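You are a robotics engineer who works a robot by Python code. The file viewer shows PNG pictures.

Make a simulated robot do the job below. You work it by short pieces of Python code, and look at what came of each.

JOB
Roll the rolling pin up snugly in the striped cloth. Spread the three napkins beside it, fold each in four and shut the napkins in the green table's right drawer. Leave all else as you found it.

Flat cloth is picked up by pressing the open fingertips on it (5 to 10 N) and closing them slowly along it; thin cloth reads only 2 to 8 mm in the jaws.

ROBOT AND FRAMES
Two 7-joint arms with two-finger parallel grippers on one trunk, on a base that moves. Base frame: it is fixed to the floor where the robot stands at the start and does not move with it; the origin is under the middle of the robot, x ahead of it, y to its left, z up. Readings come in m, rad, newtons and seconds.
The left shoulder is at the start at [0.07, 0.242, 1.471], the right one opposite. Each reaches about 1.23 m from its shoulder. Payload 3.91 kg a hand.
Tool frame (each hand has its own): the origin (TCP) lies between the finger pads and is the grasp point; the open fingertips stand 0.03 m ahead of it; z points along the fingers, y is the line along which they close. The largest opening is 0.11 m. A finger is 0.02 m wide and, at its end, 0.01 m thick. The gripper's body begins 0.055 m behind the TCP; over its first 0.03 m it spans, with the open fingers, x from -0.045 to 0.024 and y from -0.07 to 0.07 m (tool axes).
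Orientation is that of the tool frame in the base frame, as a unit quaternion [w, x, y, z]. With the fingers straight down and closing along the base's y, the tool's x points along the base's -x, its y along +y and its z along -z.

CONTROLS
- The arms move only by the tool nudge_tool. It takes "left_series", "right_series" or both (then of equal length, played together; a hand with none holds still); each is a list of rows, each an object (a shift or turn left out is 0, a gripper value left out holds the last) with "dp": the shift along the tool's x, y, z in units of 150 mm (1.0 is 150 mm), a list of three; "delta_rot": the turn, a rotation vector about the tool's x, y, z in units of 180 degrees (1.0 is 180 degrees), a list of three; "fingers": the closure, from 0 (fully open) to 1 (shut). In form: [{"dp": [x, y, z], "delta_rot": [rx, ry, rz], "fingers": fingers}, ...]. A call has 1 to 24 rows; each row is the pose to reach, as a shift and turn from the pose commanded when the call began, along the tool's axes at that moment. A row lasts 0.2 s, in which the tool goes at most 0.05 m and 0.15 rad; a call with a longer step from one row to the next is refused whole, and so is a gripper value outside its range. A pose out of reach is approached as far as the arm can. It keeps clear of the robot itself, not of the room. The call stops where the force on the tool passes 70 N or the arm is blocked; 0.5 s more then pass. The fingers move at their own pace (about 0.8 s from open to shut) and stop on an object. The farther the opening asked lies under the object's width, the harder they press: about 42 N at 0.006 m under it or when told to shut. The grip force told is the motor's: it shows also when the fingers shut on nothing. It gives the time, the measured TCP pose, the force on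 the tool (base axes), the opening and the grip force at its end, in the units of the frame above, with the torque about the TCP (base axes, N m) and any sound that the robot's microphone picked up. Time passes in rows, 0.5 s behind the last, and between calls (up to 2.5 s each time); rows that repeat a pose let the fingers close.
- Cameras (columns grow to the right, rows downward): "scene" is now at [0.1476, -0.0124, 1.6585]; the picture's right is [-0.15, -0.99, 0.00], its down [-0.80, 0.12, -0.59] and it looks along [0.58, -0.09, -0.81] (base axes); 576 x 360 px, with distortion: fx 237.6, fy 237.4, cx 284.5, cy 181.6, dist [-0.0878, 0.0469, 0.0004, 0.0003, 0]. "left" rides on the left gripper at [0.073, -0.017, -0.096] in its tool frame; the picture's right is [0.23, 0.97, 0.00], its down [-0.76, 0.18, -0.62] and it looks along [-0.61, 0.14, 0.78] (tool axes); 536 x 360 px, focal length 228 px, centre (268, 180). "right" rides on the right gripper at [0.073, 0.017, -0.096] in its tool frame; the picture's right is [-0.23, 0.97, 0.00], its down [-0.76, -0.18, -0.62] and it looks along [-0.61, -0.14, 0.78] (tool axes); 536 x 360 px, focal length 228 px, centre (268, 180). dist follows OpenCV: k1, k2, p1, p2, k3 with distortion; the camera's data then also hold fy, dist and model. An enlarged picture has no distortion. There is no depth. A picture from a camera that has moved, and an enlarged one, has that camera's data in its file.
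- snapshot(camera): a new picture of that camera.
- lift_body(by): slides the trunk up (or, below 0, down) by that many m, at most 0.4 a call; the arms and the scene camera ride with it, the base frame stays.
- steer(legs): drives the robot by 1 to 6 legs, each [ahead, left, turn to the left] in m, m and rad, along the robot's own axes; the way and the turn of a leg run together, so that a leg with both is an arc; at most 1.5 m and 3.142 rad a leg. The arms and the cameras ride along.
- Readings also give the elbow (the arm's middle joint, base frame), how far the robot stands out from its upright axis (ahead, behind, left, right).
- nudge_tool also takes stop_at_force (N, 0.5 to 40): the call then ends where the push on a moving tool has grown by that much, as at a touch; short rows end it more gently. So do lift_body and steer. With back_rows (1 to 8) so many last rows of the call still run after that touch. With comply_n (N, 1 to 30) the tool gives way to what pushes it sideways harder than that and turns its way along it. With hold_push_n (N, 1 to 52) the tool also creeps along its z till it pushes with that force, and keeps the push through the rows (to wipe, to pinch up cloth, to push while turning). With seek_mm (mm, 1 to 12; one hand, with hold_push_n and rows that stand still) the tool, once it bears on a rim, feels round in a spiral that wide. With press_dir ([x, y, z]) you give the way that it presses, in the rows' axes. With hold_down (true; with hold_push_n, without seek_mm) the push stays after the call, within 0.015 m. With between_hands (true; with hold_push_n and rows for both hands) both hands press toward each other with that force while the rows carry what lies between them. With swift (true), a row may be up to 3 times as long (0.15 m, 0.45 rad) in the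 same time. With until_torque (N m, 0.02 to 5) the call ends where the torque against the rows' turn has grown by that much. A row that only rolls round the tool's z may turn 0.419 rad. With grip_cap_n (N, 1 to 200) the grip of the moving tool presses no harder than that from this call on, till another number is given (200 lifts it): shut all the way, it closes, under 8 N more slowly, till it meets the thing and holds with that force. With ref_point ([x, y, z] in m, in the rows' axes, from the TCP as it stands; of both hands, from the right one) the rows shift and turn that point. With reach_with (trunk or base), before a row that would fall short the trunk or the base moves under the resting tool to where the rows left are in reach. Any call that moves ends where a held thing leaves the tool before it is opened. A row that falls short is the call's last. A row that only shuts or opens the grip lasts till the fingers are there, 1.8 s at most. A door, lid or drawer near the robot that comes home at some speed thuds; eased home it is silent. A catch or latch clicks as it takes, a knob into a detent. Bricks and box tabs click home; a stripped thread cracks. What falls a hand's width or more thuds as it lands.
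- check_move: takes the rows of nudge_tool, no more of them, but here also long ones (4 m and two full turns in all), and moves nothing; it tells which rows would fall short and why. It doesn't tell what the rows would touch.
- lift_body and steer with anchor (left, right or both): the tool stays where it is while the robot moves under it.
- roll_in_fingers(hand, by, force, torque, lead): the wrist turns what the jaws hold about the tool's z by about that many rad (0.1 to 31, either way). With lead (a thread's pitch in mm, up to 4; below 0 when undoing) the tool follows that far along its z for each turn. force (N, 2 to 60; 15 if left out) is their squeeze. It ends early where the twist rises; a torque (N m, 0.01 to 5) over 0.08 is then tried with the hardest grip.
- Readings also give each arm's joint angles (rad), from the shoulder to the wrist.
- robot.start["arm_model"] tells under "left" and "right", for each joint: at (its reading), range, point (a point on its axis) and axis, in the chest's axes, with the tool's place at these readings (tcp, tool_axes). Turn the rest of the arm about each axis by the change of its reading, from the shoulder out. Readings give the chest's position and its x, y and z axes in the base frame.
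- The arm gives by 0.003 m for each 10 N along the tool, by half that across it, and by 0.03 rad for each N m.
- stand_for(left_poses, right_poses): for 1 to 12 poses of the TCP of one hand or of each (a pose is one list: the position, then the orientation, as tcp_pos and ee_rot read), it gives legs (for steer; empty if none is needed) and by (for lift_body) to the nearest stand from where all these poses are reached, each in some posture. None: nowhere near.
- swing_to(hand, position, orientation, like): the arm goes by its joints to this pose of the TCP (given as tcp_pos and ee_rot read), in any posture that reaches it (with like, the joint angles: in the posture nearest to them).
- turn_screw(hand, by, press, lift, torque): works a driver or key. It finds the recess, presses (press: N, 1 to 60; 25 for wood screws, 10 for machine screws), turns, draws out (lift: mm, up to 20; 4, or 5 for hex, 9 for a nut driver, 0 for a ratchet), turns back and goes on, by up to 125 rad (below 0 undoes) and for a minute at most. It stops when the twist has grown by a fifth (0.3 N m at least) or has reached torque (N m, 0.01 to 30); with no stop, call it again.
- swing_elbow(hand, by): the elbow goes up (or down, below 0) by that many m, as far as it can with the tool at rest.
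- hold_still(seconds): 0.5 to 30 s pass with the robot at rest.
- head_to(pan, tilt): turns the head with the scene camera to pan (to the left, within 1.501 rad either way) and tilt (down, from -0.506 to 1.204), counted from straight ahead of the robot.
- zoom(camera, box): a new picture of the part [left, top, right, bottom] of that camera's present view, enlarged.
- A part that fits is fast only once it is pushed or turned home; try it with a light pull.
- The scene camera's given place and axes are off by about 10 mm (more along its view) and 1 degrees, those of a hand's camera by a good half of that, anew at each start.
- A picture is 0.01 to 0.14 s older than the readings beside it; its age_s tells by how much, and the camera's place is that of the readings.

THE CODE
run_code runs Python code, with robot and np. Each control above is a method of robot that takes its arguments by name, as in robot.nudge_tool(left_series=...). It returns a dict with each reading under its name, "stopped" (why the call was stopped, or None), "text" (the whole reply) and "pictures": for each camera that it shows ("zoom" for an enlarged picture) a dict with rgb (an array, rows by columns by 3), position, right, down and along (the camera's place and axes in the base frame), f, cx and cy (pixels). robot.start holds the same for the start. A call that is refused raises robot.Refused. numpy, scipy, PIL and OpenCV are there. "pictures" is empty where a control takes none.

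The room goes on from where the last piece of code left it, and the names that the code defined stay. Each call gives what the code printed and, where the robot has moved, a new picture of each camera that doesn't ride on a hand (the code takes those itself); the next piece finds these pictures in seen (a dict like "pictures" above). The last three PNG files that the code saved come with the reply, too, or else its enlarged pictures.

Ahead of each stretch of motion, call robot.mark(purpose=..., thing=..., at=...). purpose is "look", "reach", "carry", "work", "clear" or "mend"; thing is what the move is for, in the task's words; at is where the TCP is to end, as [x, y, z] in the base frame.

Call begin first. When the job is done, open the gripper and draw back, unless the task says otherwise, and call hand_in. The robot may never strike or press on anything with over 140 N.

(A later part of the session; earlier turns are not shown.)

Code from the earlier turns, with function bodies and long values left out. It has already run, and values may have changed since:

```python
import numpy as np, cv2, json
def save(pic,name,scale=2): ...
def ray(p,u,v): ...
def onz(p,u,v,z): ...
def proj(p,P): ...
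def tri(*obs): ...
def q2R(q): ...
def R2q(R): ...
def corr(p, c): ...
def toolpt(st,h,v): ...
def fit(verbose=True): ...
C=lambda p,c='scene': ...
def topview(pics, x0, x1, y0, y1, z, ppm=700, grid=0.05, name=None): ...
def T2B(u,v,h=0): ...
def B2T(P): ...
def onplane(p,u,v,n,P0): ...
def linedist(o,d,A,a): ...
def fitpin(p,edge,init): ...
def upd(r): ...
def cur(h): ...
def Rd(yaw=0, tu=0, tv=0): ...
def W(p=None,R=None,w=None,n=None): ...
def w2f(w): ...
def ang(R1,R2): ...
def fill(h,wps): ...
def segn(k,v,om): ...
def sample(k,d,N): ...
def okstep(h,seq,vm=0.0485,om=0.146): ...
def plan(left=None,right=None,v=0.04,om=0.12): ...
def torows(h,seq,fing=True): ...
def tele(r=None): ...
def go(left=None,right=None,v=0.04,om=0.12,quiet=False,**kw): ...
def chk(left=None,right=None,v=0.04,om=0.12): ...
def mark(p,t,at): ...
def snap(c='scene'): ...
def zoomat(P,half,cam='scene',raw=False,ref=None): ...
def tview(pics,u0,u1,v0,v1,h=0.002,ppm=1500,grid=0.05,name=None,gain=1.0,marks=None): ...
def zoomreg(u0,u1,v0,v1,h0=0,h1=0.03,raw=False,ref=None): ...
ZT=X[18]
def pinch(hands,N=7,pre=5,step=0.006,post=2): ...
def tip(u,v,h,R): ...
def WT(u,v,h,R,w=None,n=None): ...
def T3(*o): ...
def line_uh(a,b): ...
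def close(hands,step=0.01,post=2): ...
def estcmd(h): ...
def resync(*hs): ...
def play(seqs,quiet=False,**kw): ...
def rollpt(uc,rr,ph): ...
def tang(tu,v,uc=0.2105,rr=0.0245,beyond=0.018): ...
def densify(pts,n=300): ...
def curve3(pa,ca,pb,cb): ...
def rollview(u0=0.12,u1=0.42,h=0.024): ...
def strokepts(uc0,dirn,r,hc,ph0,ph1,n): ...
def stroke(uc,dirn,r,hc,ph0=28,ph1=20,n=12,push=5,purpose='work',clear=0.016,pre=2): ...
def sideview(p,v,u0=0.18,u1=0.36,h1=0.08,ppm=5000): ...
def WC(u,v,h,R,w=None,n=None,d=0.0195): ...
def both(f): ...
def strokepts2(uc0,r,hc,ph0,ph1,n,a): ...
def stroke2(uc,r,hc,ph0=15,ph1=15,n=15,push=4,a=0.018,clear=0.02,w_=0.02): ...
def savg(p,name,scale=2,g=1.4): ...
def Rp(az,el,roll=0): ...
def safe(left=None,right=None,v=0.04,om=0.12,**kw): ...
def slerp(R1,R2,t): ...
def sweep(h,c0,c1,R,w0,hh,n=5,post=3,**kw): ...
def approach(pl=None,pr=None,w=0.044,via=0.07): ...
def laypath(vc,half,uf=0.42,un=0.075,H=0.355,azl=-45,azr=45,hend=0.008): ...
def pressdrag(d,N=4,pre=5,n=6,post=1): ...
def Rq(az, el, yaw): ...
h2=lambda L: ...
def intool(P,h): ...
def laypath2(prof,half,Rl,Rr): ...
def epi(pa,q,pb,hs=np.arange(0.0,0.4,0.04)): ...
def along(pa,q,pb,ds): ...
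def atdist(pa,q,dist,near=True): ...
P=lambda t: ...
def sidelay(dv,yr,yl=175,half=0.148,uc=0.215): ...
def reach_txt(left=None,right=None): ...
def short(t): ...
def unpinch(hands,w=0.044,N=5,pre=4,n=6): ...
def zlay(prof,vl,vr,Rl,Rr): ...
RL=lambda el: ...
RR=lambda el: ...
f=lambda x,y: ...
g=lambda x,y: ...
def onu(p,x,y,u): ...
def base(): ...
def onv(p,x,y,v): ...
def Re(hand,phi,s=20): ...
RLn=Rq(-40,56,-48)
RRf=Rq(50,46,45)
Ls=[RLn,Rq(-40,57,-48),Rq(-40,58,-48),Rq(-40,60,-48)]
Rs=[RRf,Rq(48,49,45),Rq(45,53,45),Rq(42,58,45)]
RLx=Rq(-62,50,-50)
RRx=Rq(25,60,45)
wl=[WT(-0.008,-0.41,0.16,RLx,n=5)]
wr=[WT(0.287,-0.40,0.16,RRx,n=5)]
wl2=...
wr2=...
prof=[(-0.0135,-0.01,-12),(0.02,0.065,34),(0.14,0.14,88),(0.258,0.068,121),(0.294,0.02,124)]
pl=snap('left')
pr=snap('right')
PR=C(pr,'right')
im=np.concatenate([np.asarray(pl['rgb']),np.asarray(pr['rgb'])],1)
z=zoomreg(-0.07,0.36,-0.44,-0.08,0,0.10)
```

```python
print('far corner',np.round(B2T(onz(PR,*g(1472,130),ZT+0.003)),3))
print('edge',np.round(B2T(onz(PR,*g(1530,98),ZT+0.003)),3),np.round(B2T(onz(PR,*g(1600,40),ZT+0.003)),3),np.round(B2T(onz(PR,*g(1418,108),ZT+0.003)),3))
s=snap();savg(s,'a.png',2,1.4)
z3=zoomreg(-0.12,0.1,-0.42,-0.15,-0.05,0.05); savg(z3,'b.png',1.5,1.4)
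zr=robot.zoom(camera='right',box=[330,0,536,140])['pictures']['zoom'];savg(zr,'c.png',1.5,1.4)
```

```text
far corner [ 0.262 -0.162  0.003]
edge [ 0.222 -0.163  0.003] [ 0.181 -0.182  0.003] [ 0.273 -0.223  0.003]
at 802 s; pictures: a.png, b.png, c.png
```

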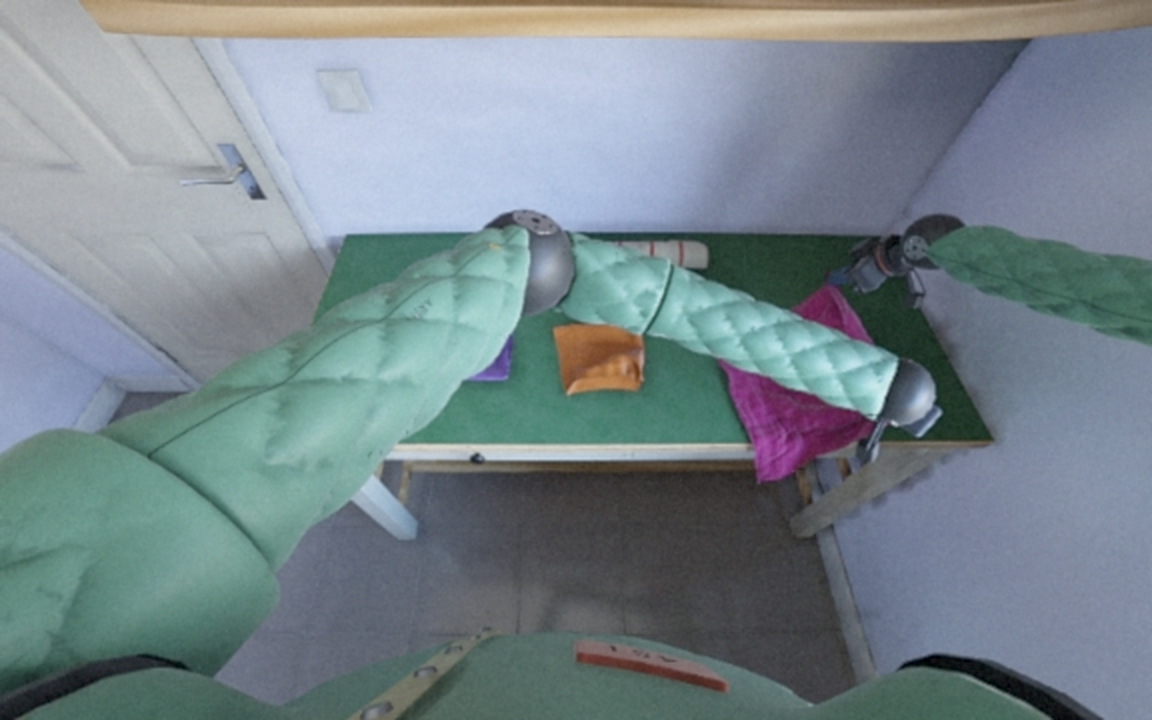

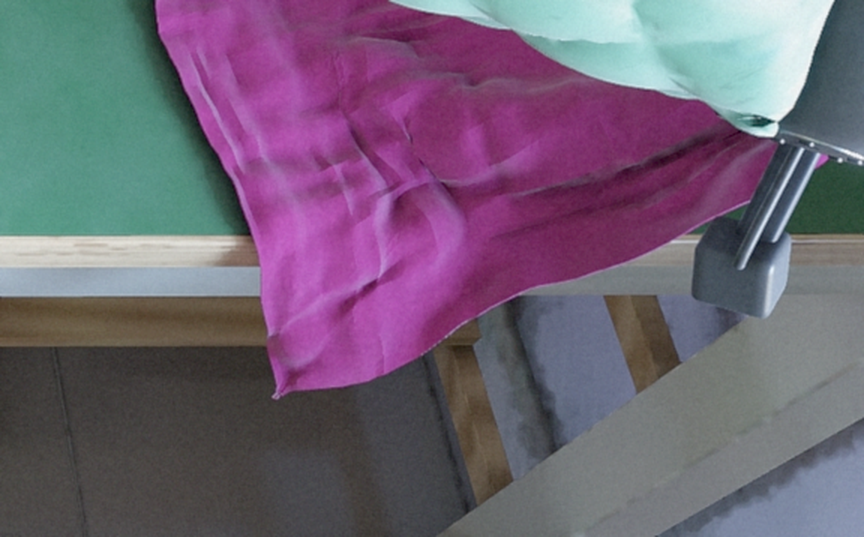

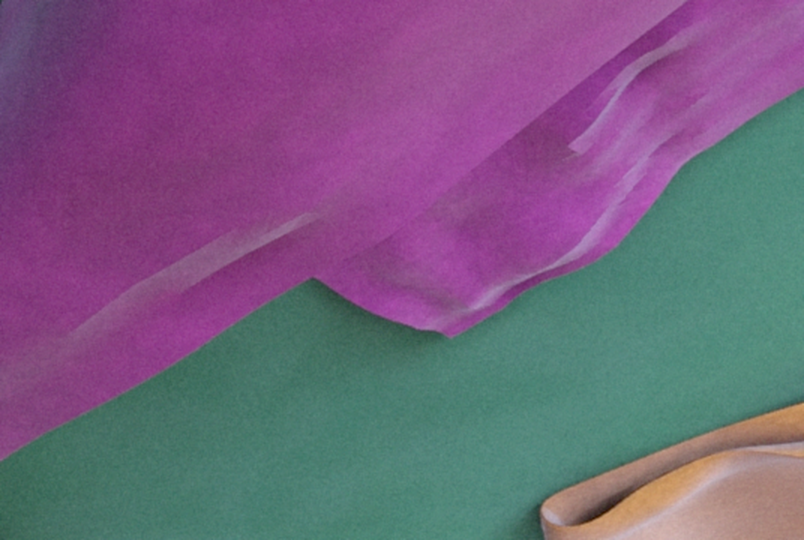

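```python
cen=[(0.124,-0.35,0.168,0.012,3),(0.114,-0.295,0.15,0.018,3),(0.106,-0.245,0.104,0.022,3),(0.101,-0.219,0.052,0.023,2),(0.100,-0.211,0.016,0.023,2)]
Ls=[Rq(-56,55,-47),Rq(-50,62,-44),Rq(-46,70,-42),Rq(-43,78,-41),Rq(-41,84,-41)]
Rs=[Rq(35,60,48),Rq(44,64,51),Rq(50,72,53),Rq(54,79,54),Rq(54,84,54)]
hu=lambda dv:np.sqrt(0.1475**2-dv**2)
wl=[WT(u-hu(dv),v-dv,h,R,n=n) for (u,v,h,dv,n),R in zip(cen,Ls)]
wr=[WT(u+hu(dv),v+dv,h,R,n=n) for (u,v,h,dv,n),R in zip(cen,Rs)]
mark('work','magenta napkin',wr[-1]['p'])
safe(left=wl,right=wr)
pl=snap('left');pr=snap('right');PL=C(pl,'left');PR=C(pr,'right')
im=np.concatenate([np.asarray(pl['rgb']),np.asarray(pr['rgb'])],1); savg({'rgb':im},'c.png',1.5,1.3)
z=zoomreg(-0.1,0.34,-0.44,-0.10,0,0.03); savg(z,'b.png',1.5,1.3)
tview([z],-0.1,0.36,-0.44,-0.08,h=0.005,ppm=2000,name='a.png',gain=1.4)
```

```text
l T [-0.0504 -0.2307  0.0466] F [1.5 1.1 1.8] w 0.0018 g 41.9 elb [0.   0.25 0.42] q [ 1.15 -0.22 -1.98  1.44  1.08 -1.18  1.14]
  r T [ 0.245  -0.1895  0.0461] F [-1.5 -0.3  0.2] w 0.0018 g 42.6 elb [-0.13 -0.47  0.47] q [ 1.08  0.86 -1.64  1.52  1.25 -1.02 -0.21]
at 805 s; pictures: scene, c.png, b.png, a.png
```

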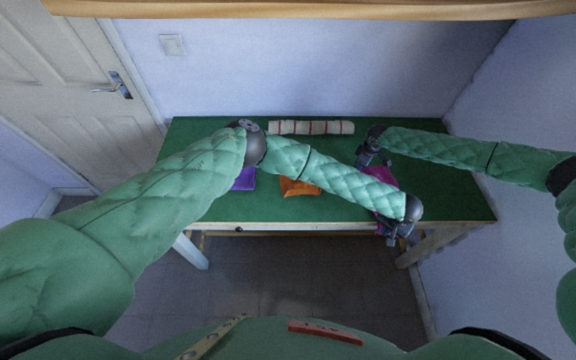

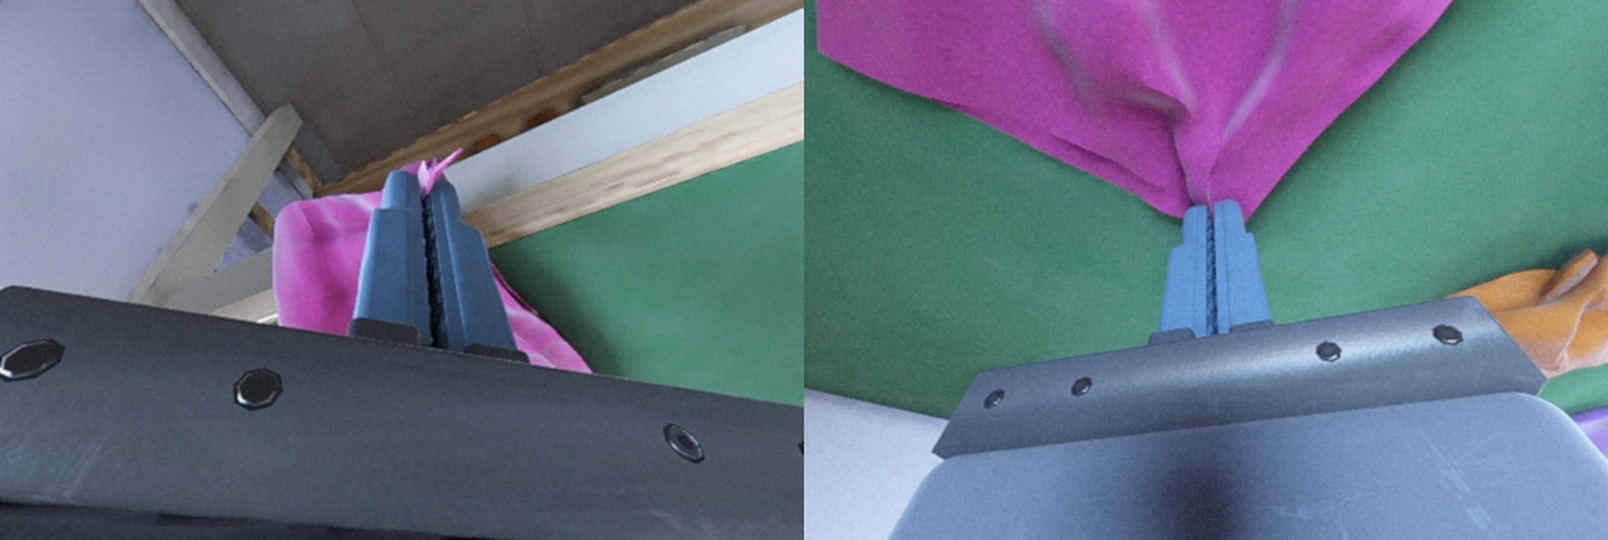

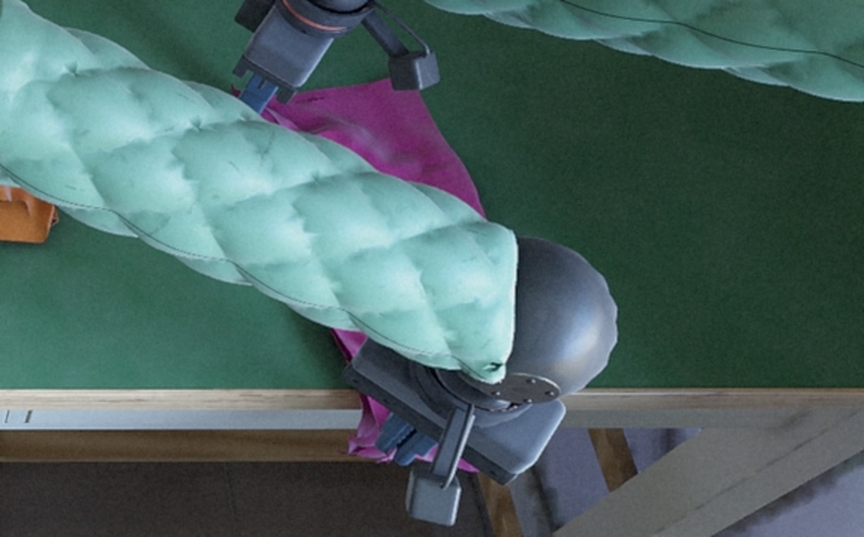

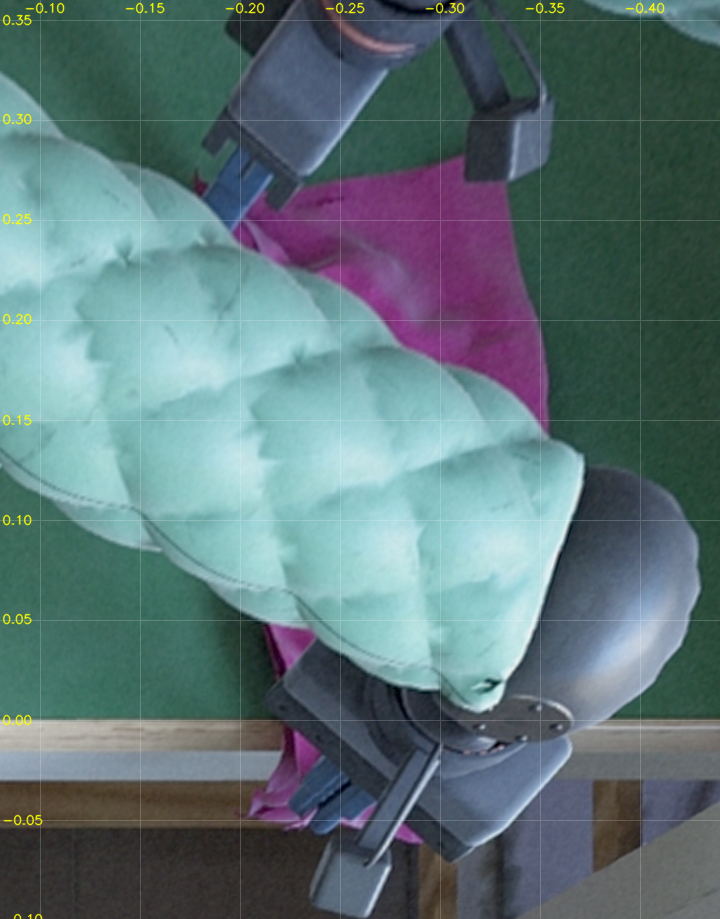

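```python
RLc=Ls[-1];RRc=Rs[-1]
wl0=[WT(-0.046,-0.234,0.010,RLc,w=0.016,n=2),WT(-0.05,-0.23,0.045,RLc,w=0.03,n=2),WT(-0.075,-0.21,0.05,Re('left',55),w=0.045,n=6),WT(-0.095,-0.21,0.02,Re('left',20),w=0.06,n=5),WT(-0.095,-0.215,-0.04,Re('left',-10),w=0.07,n=5)]
wr0=[WT(0.245,-0.188,0.013,RRc,w=0.016,n=2),WT(0.24,-0.195,0.055,RRc,w=0.03,n=2),WT(0.11,-0.33,0.10,Re('right',58),w=0.045,n=6),WT(-0.055,-0.385,0.055,Re('right',24),w=0.06,n=5),WT(-0.09,-0.39,-0.025,Re('right',-10),w=0.07,n=5)]
chk(wl0,wr0)
for s_,pe in((20,122),(28,118),(32,112)):
    prof=[(-0.02,0,-0.03,-25),(0.0,0.003,0.065,34),(0.10,0.02,0.14,88),(0.21,0.04,0.068,pe-4),(0.245,0.047,0.02,pe)]
    print(s_,pe,reach_txt(wl0+[WT(u-0.01,-0.24+dv,h,Re('left',p,s_)) for u,dv,h,p in prof],wr0+[WT(u+0.01,-0.365+dv,h,Re('right',p,12)) for u,dv,h,p in prof])[:300])
```

```text
31 rows; every row is in reach
20 122 left hand would fall short: row 12, 24 (row 12: the arm would meet the robot's body; short by 0.019 m and 0.07 rad; the last pose is in reach with the trunk moved by -0.35 m; with reach_with the robot looks for a place from which the rows are in reach)
28 118 every row is in reach
32 112 every row is in reach
at 805 s; pictures: scene
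```

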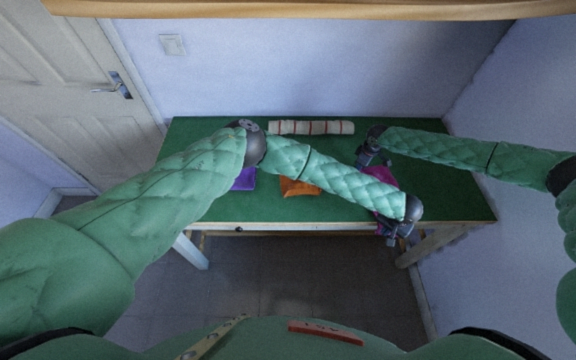

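```python
wl0=[WT(-0.046,-0.234,0.010,RLc,w=0.016,n=2),WT(-0.05,-0.23,0.045,RLc,w=0.03,n=2),WT(-0.08,-0.18,0.055,Re('left',55),w=0.045,n=6),WT(-0.10,-0.14,0.02,Re('left',20),w=0.06,n=5),WT(-0.105,-0.125,-0.035,Re('left',-10,22),w=0.07,n=5)]
wr0=[WT(0.245,-0.188,0.013,RRc,w=0.016,n=2),WT(0.24,-0.195,0.055,RRc,w=0.03,n=2),WT(0.11,-0.29,0.10,Re('right',58),w=0.045,n=6),WT(-0.06,-0.31,0.06,Re('right',24),w=0.06,n=5),WT(-0.10,-0.31,-0.025,Re('right',-10),w=0.07,n=5)]
mark('reach','magenta napkin',tip(-0.105,-0.205,-0.035,Re('left',-10)))
safe(left=wl0,right=wr0)
r=upd(robot.steer(legs=[[0,-0.08,0]]));resync();tele(r);print(base())
pl=snap('left');pr=snap('right');PL=C(pl,'left');PR=C(pr,'right')
im=np.concatenate([np.asarray(pl['rgb']),np.asarray(pr['rgb'])],1); savg({'rgb':im},'c.png',1.5,1.3)
z=zoomreg(-0.12,0.34,-0.44,-0.12,0,0.03); savg(z,'b.png',1.5,1.3)
tview([z],-0.12,0.34,-0.46,-0.10,h=0.005,ppm=2000,name='a.png',gain=1.4)
```

```text
l T [-0.1325 -0.1143 -0.0394] F [-1.9  0.8  1.7] w 0.0691 g 0.2 elb [-0.16  0.35  0.21] q [ 0.64 -0.03 -2.2   1.36 -1.08 -1.68  0.44]
  r T [-0.128  -0.3195 -0.0308] F [-0.2  0.4  0.2] w 0.0691 g 0.1 elb [-0.44 -0.56  0.39] q [ 0.08  1.13 -1.38  1.58 -1.94 -1.33  1.18]
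  l T [-0.1333 -0.1948 -0.0398] F [-1.9  0.8  1.7] w 0.0691 g 0.1 elb [-0.16  0.27  0.21] q [ 0.64 -0.03 -2.2   1.36 -1.08 -1.68  0.44]
  r T [-0.1285 -0.3998 -0.0317] F [0.3 0.5 0.3] w 0.0691 g 0.0 elb [-0.44 -0.64  0.39] q [ 0.08  1.13 -1.38  1.58 -1.94 -1.33  1.18]
(array([-0.536,  0.079]), -0.009)
at 815 s; pictures: scene, c.png, b.png, a.png
```

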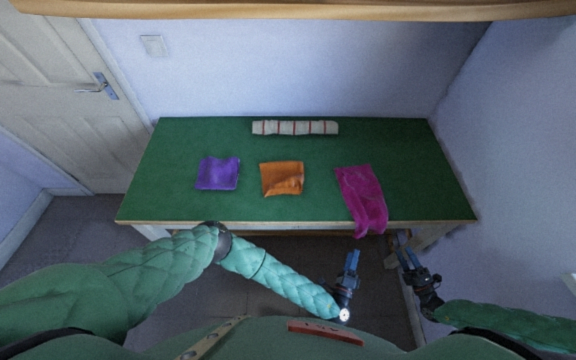

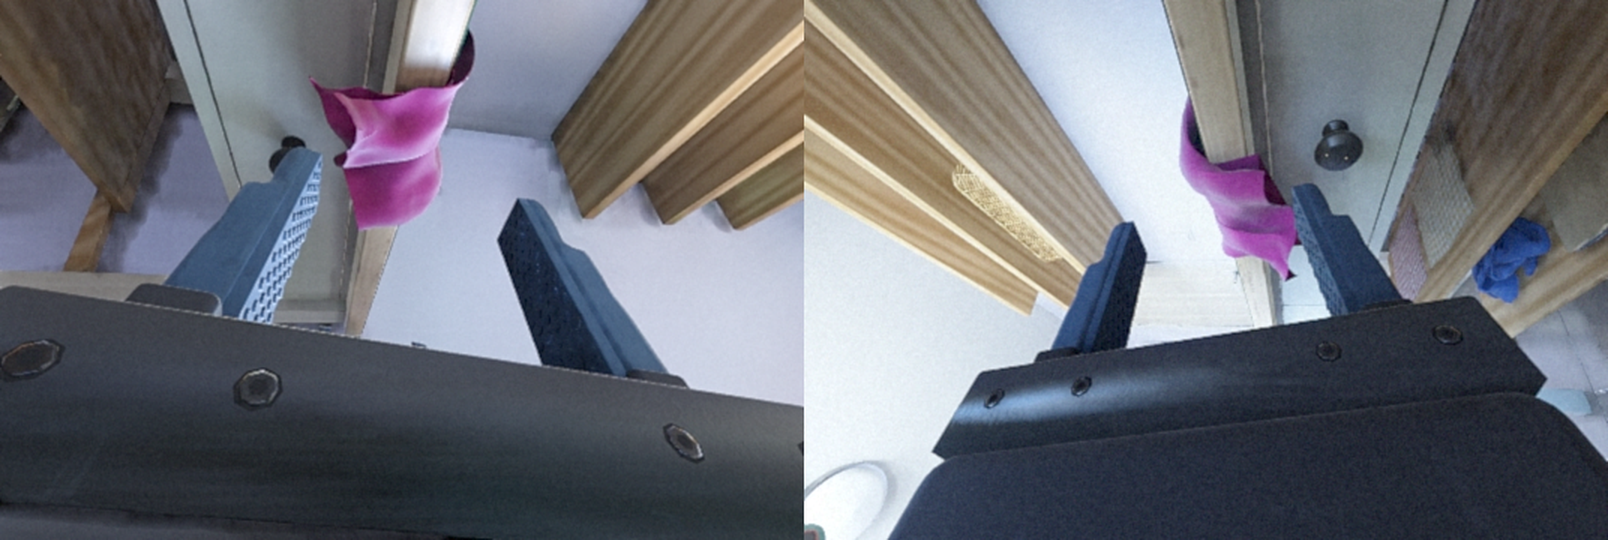

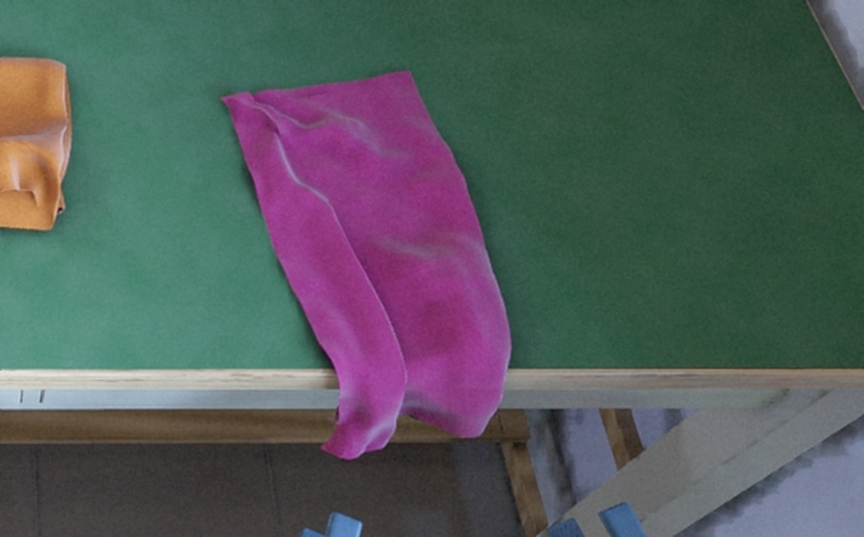

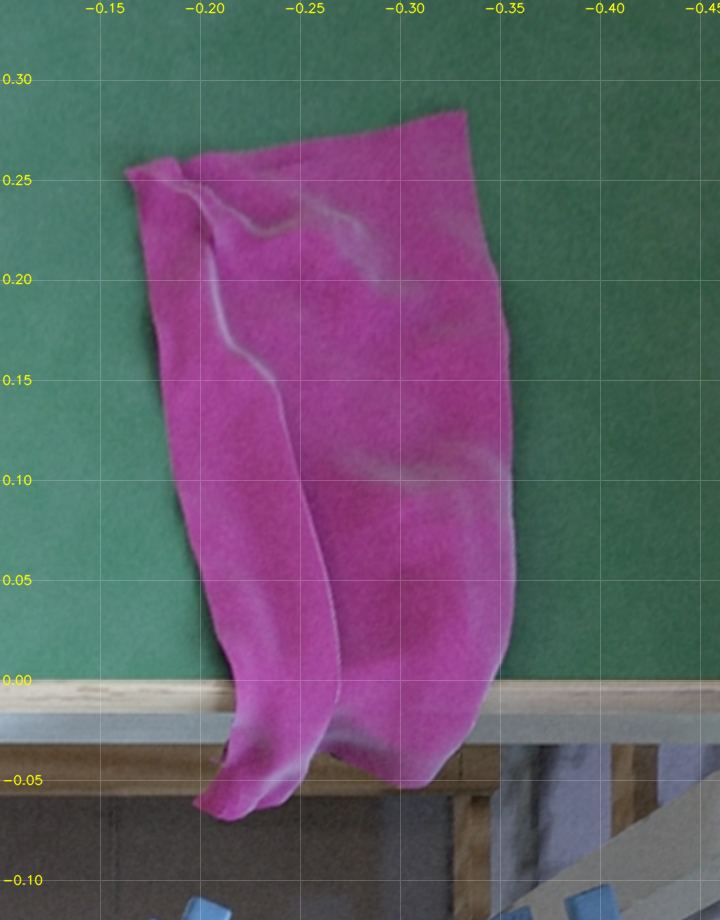

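```python
zl=C(robot.zoom(camera='left',box=[170,10,370,170])['pictures']['zoom'],'left');savg(zl,'a.png',2,1.3)
zr=C(robot.zoom(camera='right',box=[200,50,400,210])['pictures']['zoom'],'right');savg(zr,'b.png',2,1.3)
z3=zoomreg(-0.08,0.04,-0.38,-0.18,-0.06,0.03); savg(z3,'c.png',2,1.4)
```

```text
at 815 s; pictures: a.png, b.png, c.png
```

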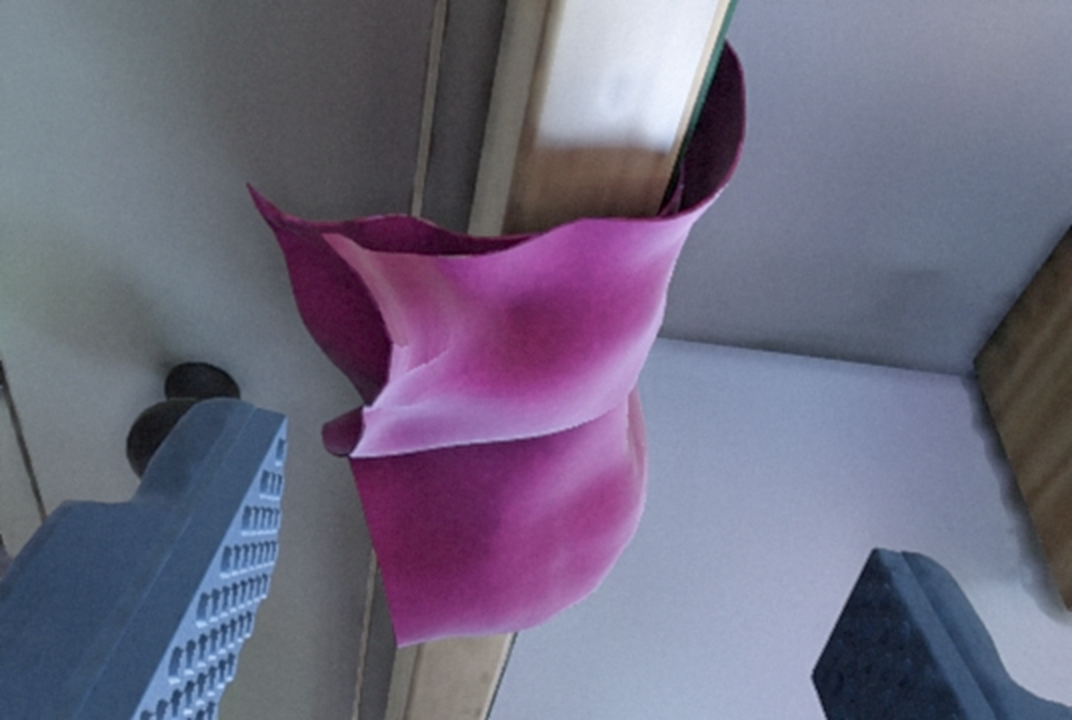

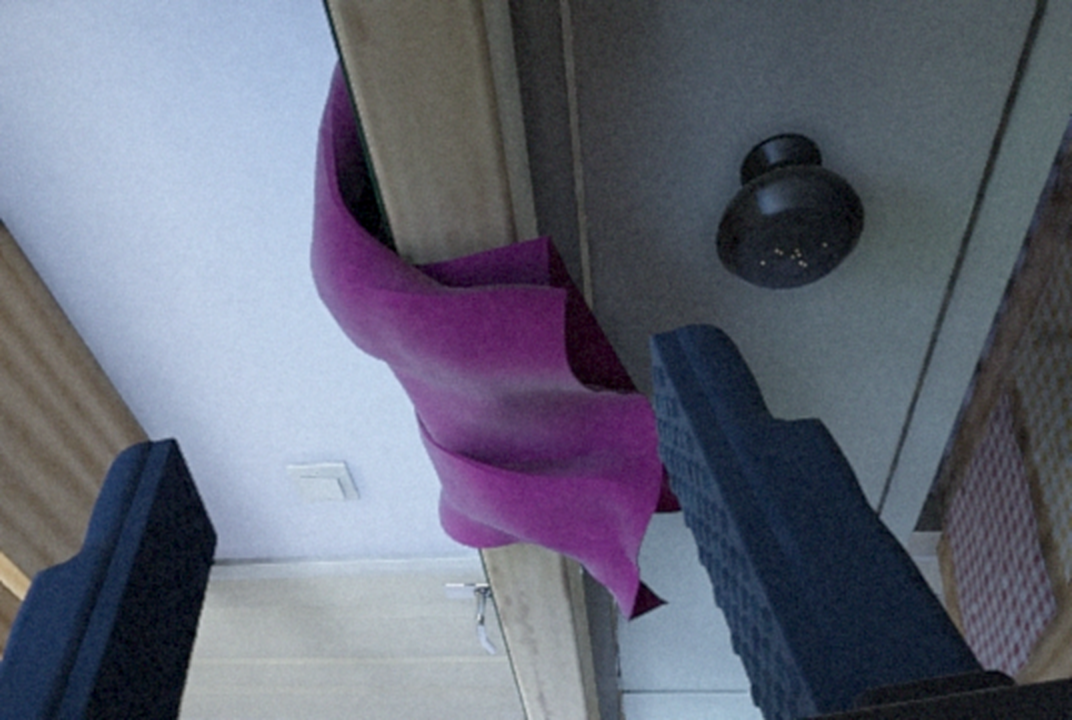

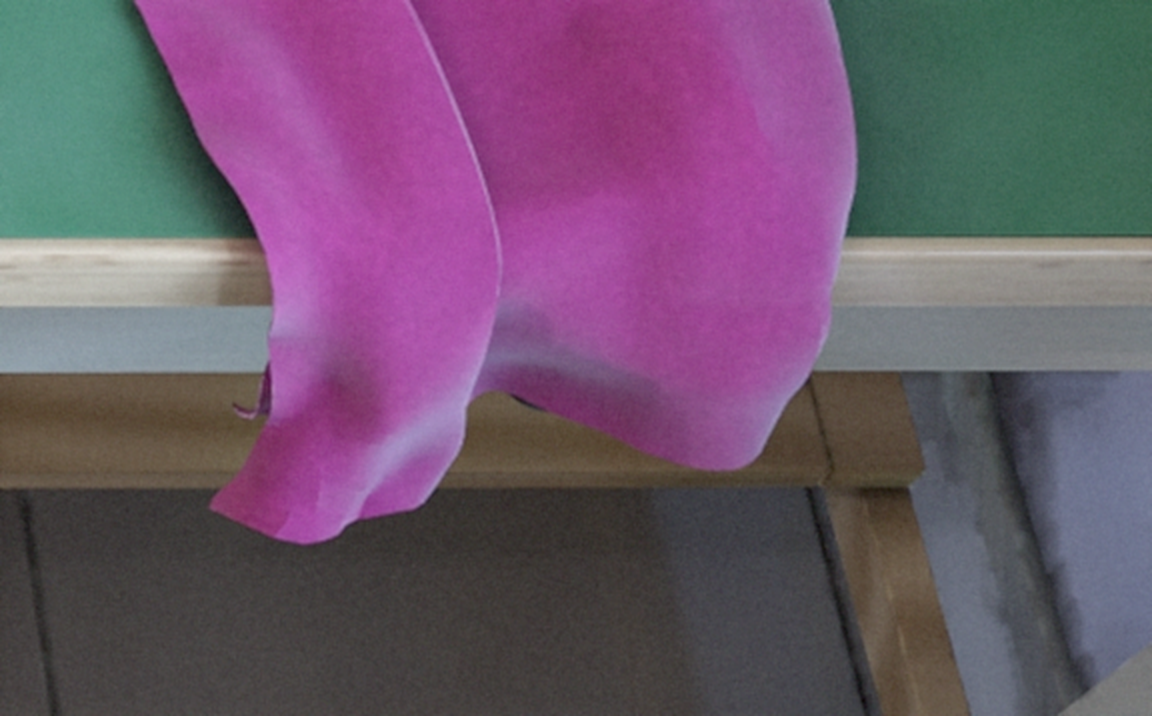

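```python
k=lambda x,y:(x/2,y/2)
print('bottom corner',T3((zl,*k(248,183)),(z3,*k(234,406))))
print('top corner',T3((zl,*k(323,234)),(z3,*k(210,508)),(zr,*k(666,603))))
print('top ridge tip',T3((zl,*k(362,406)),(z3,*k(312,543)),(zr,*k(630,617))))
print('tube outer end',T3((zl,*k(398,646)),(z3,*k(735,468)),(zr,*k(565,289))))
for v in(-0.33,-0.34,-0.35): print('tube inner',onv(zr,*k(548,237),v))
print('knob',T3((zl,*k(175,447)),(zr,*k(790,228))))
print('knob root',T3((zl,*k(201,385)),(zr,*k(782,160))))
print('hem mid bottom', [onv(zl,*k(305,320),v) for v in(-0.24,-0.255)])
```

```text
bottom corner (array([-0.0042, -0.2332, -0.0819]), [0.0004, 0.0004])
top corner (array([-0.0359, -0.2183, -0.0658]), [0.0025, 0.0003, 0.0024])
top ridge tip (array([-0.0497, -0.2377, -0.0565]), [0.0044, 0.002, 0.0039])
tube outer end (array([-0.0296, -0.3387, -0.0456]), [0.0009, 0.0068, 0.0066])
tube inner [ 0.006 -0.33  -0.037]
tube inner [-0.005 -0.34  -0.038]
tube inner [-0.016 -0.35  -0.04 ]
knob (array([ 0.0129, -0.3177, -0.099 ]), [0.0044, 0.0044])
knob root (array([ 0.0368, -0.319 , -0.0968]), [0.0022, 0.0022])
hem mid bottom [array([-0.029, -0.24 , -0.071]), array([-0.011, -0.255, -0.071])]
at 815 s; pictures: none, as the robot has not moved
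```

```python
print('table edge top',np.round(B2T(onz(z3,*k(100,238),ZT)),4),'bottom',onu(z3,*k(100,306),-0.002))
def scoop(hand,rows,v,s):
    out=[]
    for Lu,Lh,w,phi,n in rows:
        p=np.radians(phi);P=np.array([Lu,Lh])+w/2*np.array([np.sin(p),np.cos(p)])
        out.append(WT(P[0],v,P[1],Re(hand,phi,s),w=w,n=n))
    return out
SL,SR=26,20
wl1=[WT(-0.07,-0.226,-0.062,Re('left',-24,SL),w=0.10,n=4)]+scoop('left',[(0.010,-0.089,0.10,-30,4)],-0.25,SL)
wr1=[WT(-0.06,-0.345,-0.026,Re('right',-18,SR),w=0.08,n=4)]+scoop('right',[(0.005,-0.058,0.08,-20,4)],-0.325,SR)
wl2=scoop('left',[(0.005,-0.071,0.085,-30,2),(-0.016,-0.061,0.06,-30,3),(-0.035,-0.042,0.02,-30,3),(-0.040,-0.030,0.0,-30,2)],-0.25,SL)+[W(n=3)]
wr2=scoop('right',[(0.001,-0.046,0.066,-20,2),(-0.013,-0.039,0.042,-20,3),(-0.018,-0.024,0.015,-20,3),(-0.020,-0.016,0.0,-20,2)],-0.325,SR)+[W(n=3)]
chk(wl1+wl2,wr1+wr2)
prof=[(-0.02,0,0.03,5),(0.0,0.003,0.075,34),(0.10,0.02,0.14,88),(0.21,0.04,0.068,118),(0.245,0.047,0.02,122)]
chk(wl1+wl2+[WT(u-0.01,-0.235+dv,h,Re('left',p,22)) for u,dv,h,p in prof],wr1+wr2+[WT(u+0.01,-0.355+dv,h,Re('right',p,16)) for u,dv,h,p in prof])
```

```text
table edge top [ 0.0012 -0.1843  0.    ] bottom [-0.002 -0.19  -0.029]
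21 rows; every row is in reach
45 rows; every row is in reach
at 815 s; pictures: scene
```

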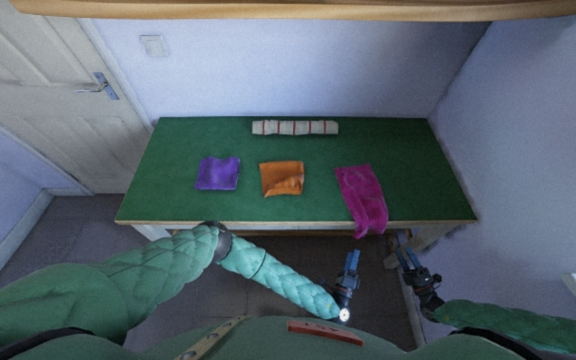

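```python
mark('reach','magenta napkin',wl1[-1]['p'])
safe(left=wl1,right=wr1)
pl=snap('left');pr=snap('right');PL=C(pl,'left');PR=C(pr,'right')
zl=C(robot.zoom(camera='left',box=[160,40,400,232])['pictures']['zoom'],'left');savg(zl,'a.png',1.8,1.4)
zr=C(robot.zoom(camera='right',box=[150,40,390,232])['pictures']['zoom'],'right');savg(zr,'b.png',1.8,1.5)
z3=zoomreg(-0.12,0.04,-0.38,-0.18,-0.06,0.03); savg(z3,'c.png',1.5,1.4)
```

```text
l T [-0.0384 -0.2352 -0.0588] F [-2.   0.9  1.7] w 0.1001 g 0.1 elb [-0.18  0.22  0.2 ] q [ 0.6  -0.13 -2.12  0.94 -1.41 -1.59  0.55]
  r T [-0.0351 -0.335  -0.029 ] F [-0.2  0.5 -0.2] w 0.0799 g 0.1 elb [-0.4  -0.59  0.33] q [ 0.18  0.99 -1.33  1.49 -2.   -1.33  1.14]
at 818 s; pictures: scene, a.png, b.png, c.png
```

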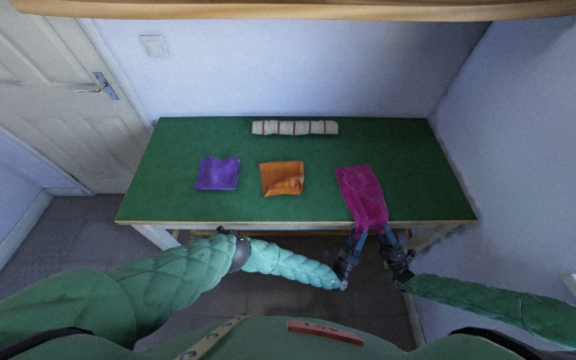

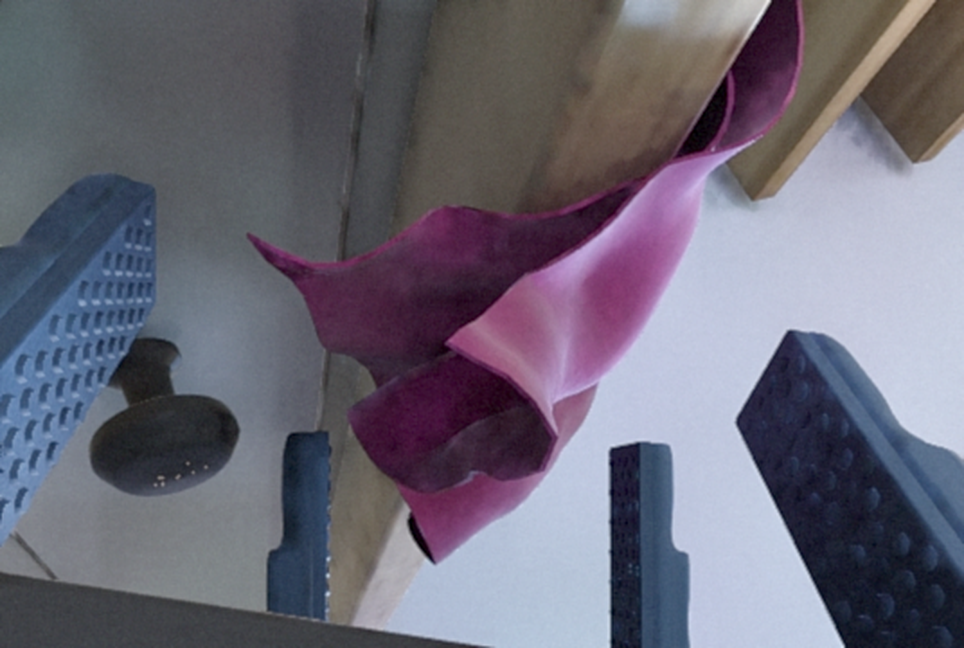

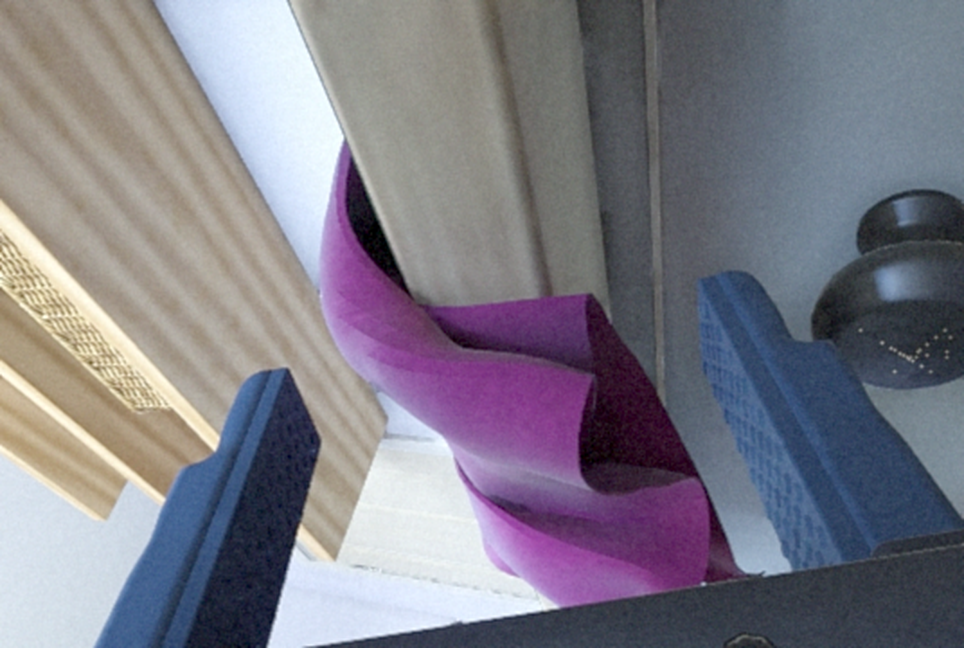

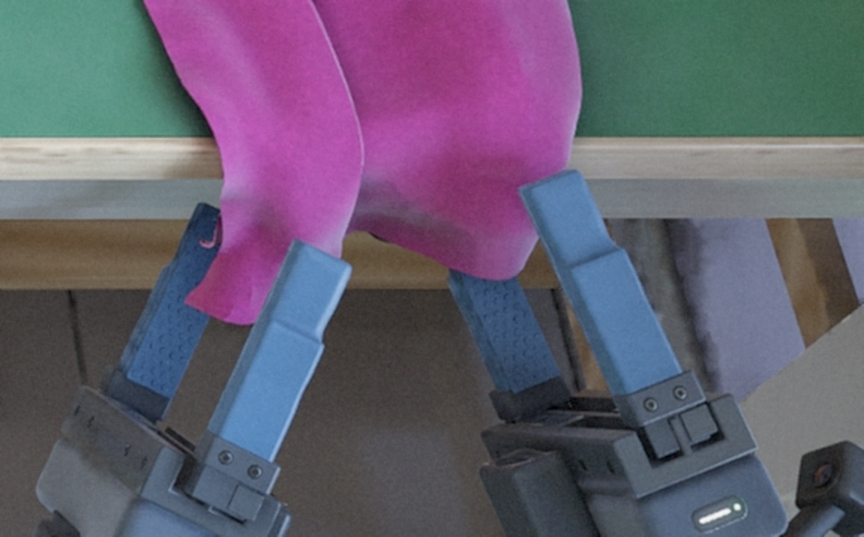

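```python
wl2=scoop('left',[(0.006,-0.073,0.087,-30,2),(-0.016,-0.061,0.06,-30,3),(-0.035,-0.042,0.02,-30,3),(-0.040,-0.030,0.0,-30,2)],-0.257,SL)+[W(n=3)]
wr2=scoop('right',[(0.000,-0.048,0.068,-20,2),(-0.014,-0.040,0.044,-20,3),(-0.019,-0.024,0.015,-20,3),(-0.020,-0.016,0.0,-20,2)],-0.326,SR)+[W(n=3)]
mark('work','magenta napkin',wl2[-2]['p'])
safe(left=wl2,right=wr2,stop_at_force=14)
pl=snap('left');pr=snap('right');PL=C(pl,'left');PR=C(pr,'right')
zl=C(robot.zoom(camera='left',box=[160,10,400,202])['pictures']['zoom'],'left');savg(zl,'a.png',1.8,1.4)
zr=C(robot.zoom(camera='right',box=[150,10,390,202])['pictures']['zoom'],'right');savg(zr,'b.png',1.8,1.5)
z3=zoomreg(-0.12,0.04,-0.38,-0.18,-0.06,0.03); savg(z3,'c.png',1.5,1.4)
```

```text
l T [-0.0641 -0.2434 -0.0435] F [-2.2  0.8  1.7] w 0.0022 g 40.2 elb [-0.18  0.22  0.2 ] q [ 0.6  -0.13 -2.13  1.02 -1.4  -1.61  0.48]
  r T [-0.046  -0.3358 -0.0252] F [0.1 0.2 0.1] w 0.0058 g 30.5 elb [-0.41 -0.6   0.34] q [ 0.16  1.   -1.33  1.51 -2.   -1.33  1.13]
at 821 s; pictures: scene, a.png, b.png, c.png
```

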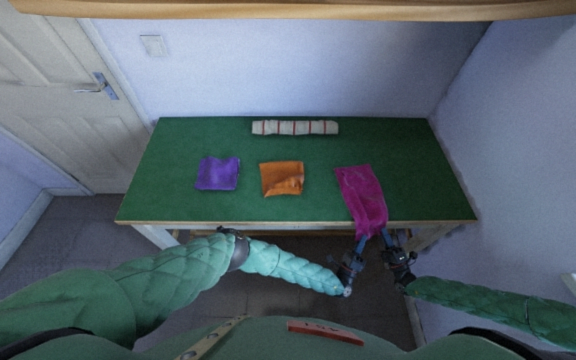

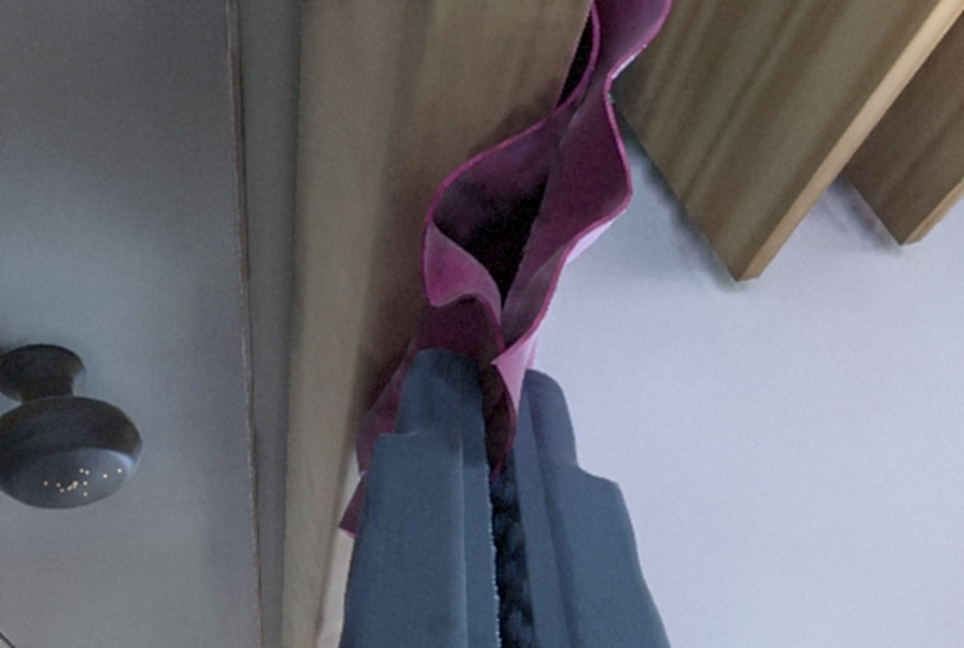

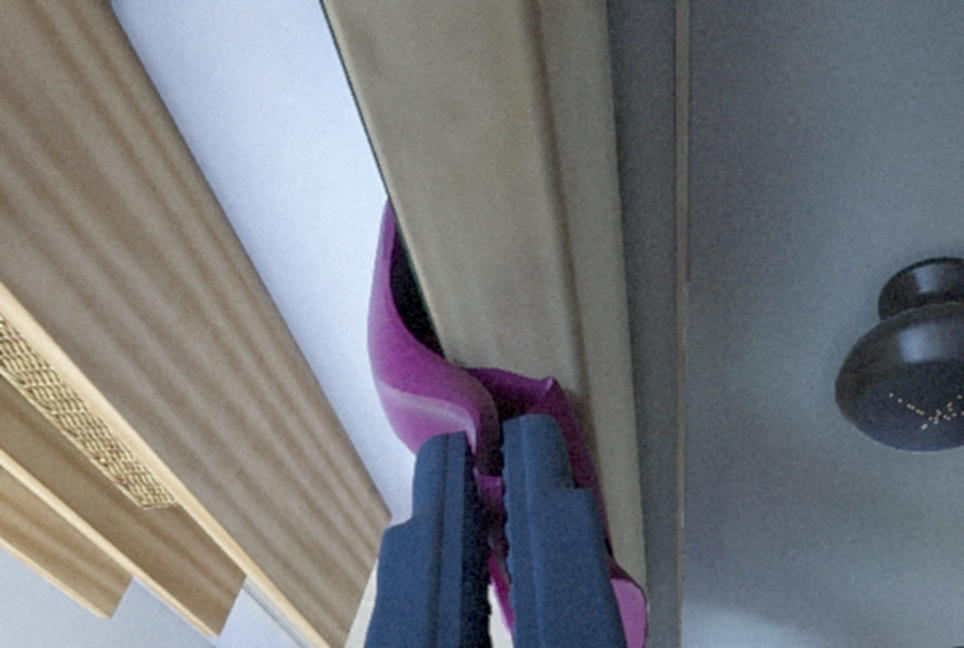

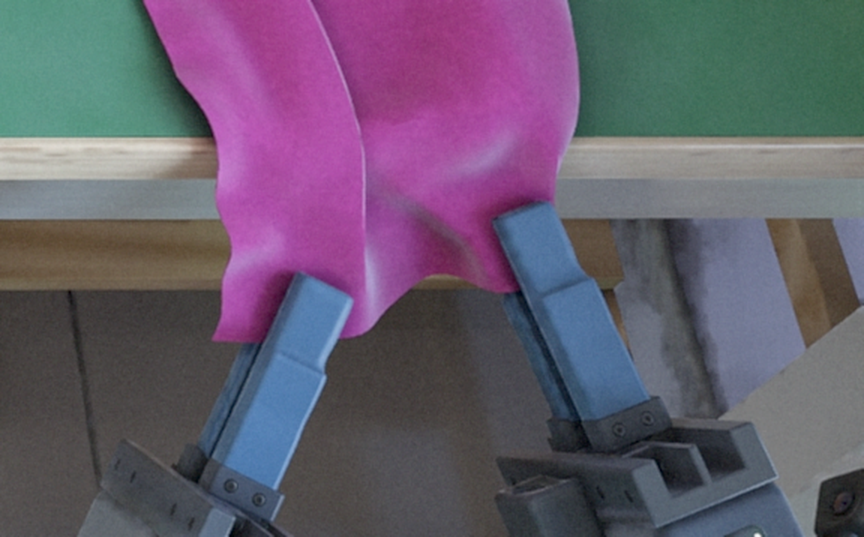

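```python
wl=[WT(-0.045,-0.252,0.008,Re('left',-12,25),n=3),WT(-0.036,-0.243,0.045,Re('left',10,24),n=3),WT(-0.018,-0.236,0.078,Re('left',30,22),n=3)]
wr=[WT(-0.021,-0.33,0.015,Re('right',-6,20),n=3),WT(-0.010,-0.336,0.048,Re('right',12,19),n=3),WT(0.008,-0.338,0.078,Re('right',30,18),n=3)]
mark('work','magenta napkin',wl[-1]['p'])
safe(left=wl,right=wr)
pl=snap('left');pr=snap('right');PL=C(pl,'left');PR=C(pr,'right')
im=np.concatenate([np.asarray(pl['rgb']),np.asarray(pr['rgb'])],1); savg({'rgb':im},'c.png',1.5,1.3)
z=zoomreg(-0.08,0.32,-0.42,-0.14,0,0.05); savg(z,'b.png',1.5,1.3)
zl=C(robot.zoom(camera='left',box=[160,0,400,192])['pictures']['zoom'],'left');savg(zl,'a.png',1.8,1.4)
```

```text
l T [-0.0423 -0.2241  0.0919] F [-1.1  0.7  1.5] w 0.0022 g 40.2 elb [-0.13  0.35  0.22] q [ 0.68  0.11 -1.73  1.78 -0.44 -1.34  0.13]
  r T [-0.0163 -0.3473  0.0927] F [-0.1  0.5 -0.1] w 0.0022 g 15.6 elb [-0.42 -0.69  0.52] q [ 0.29  1.38 -1.28  2.07 -1.   -0.52  0.7 ]
at 824 s; pictures: scene, c.png, b.png, a.png
```

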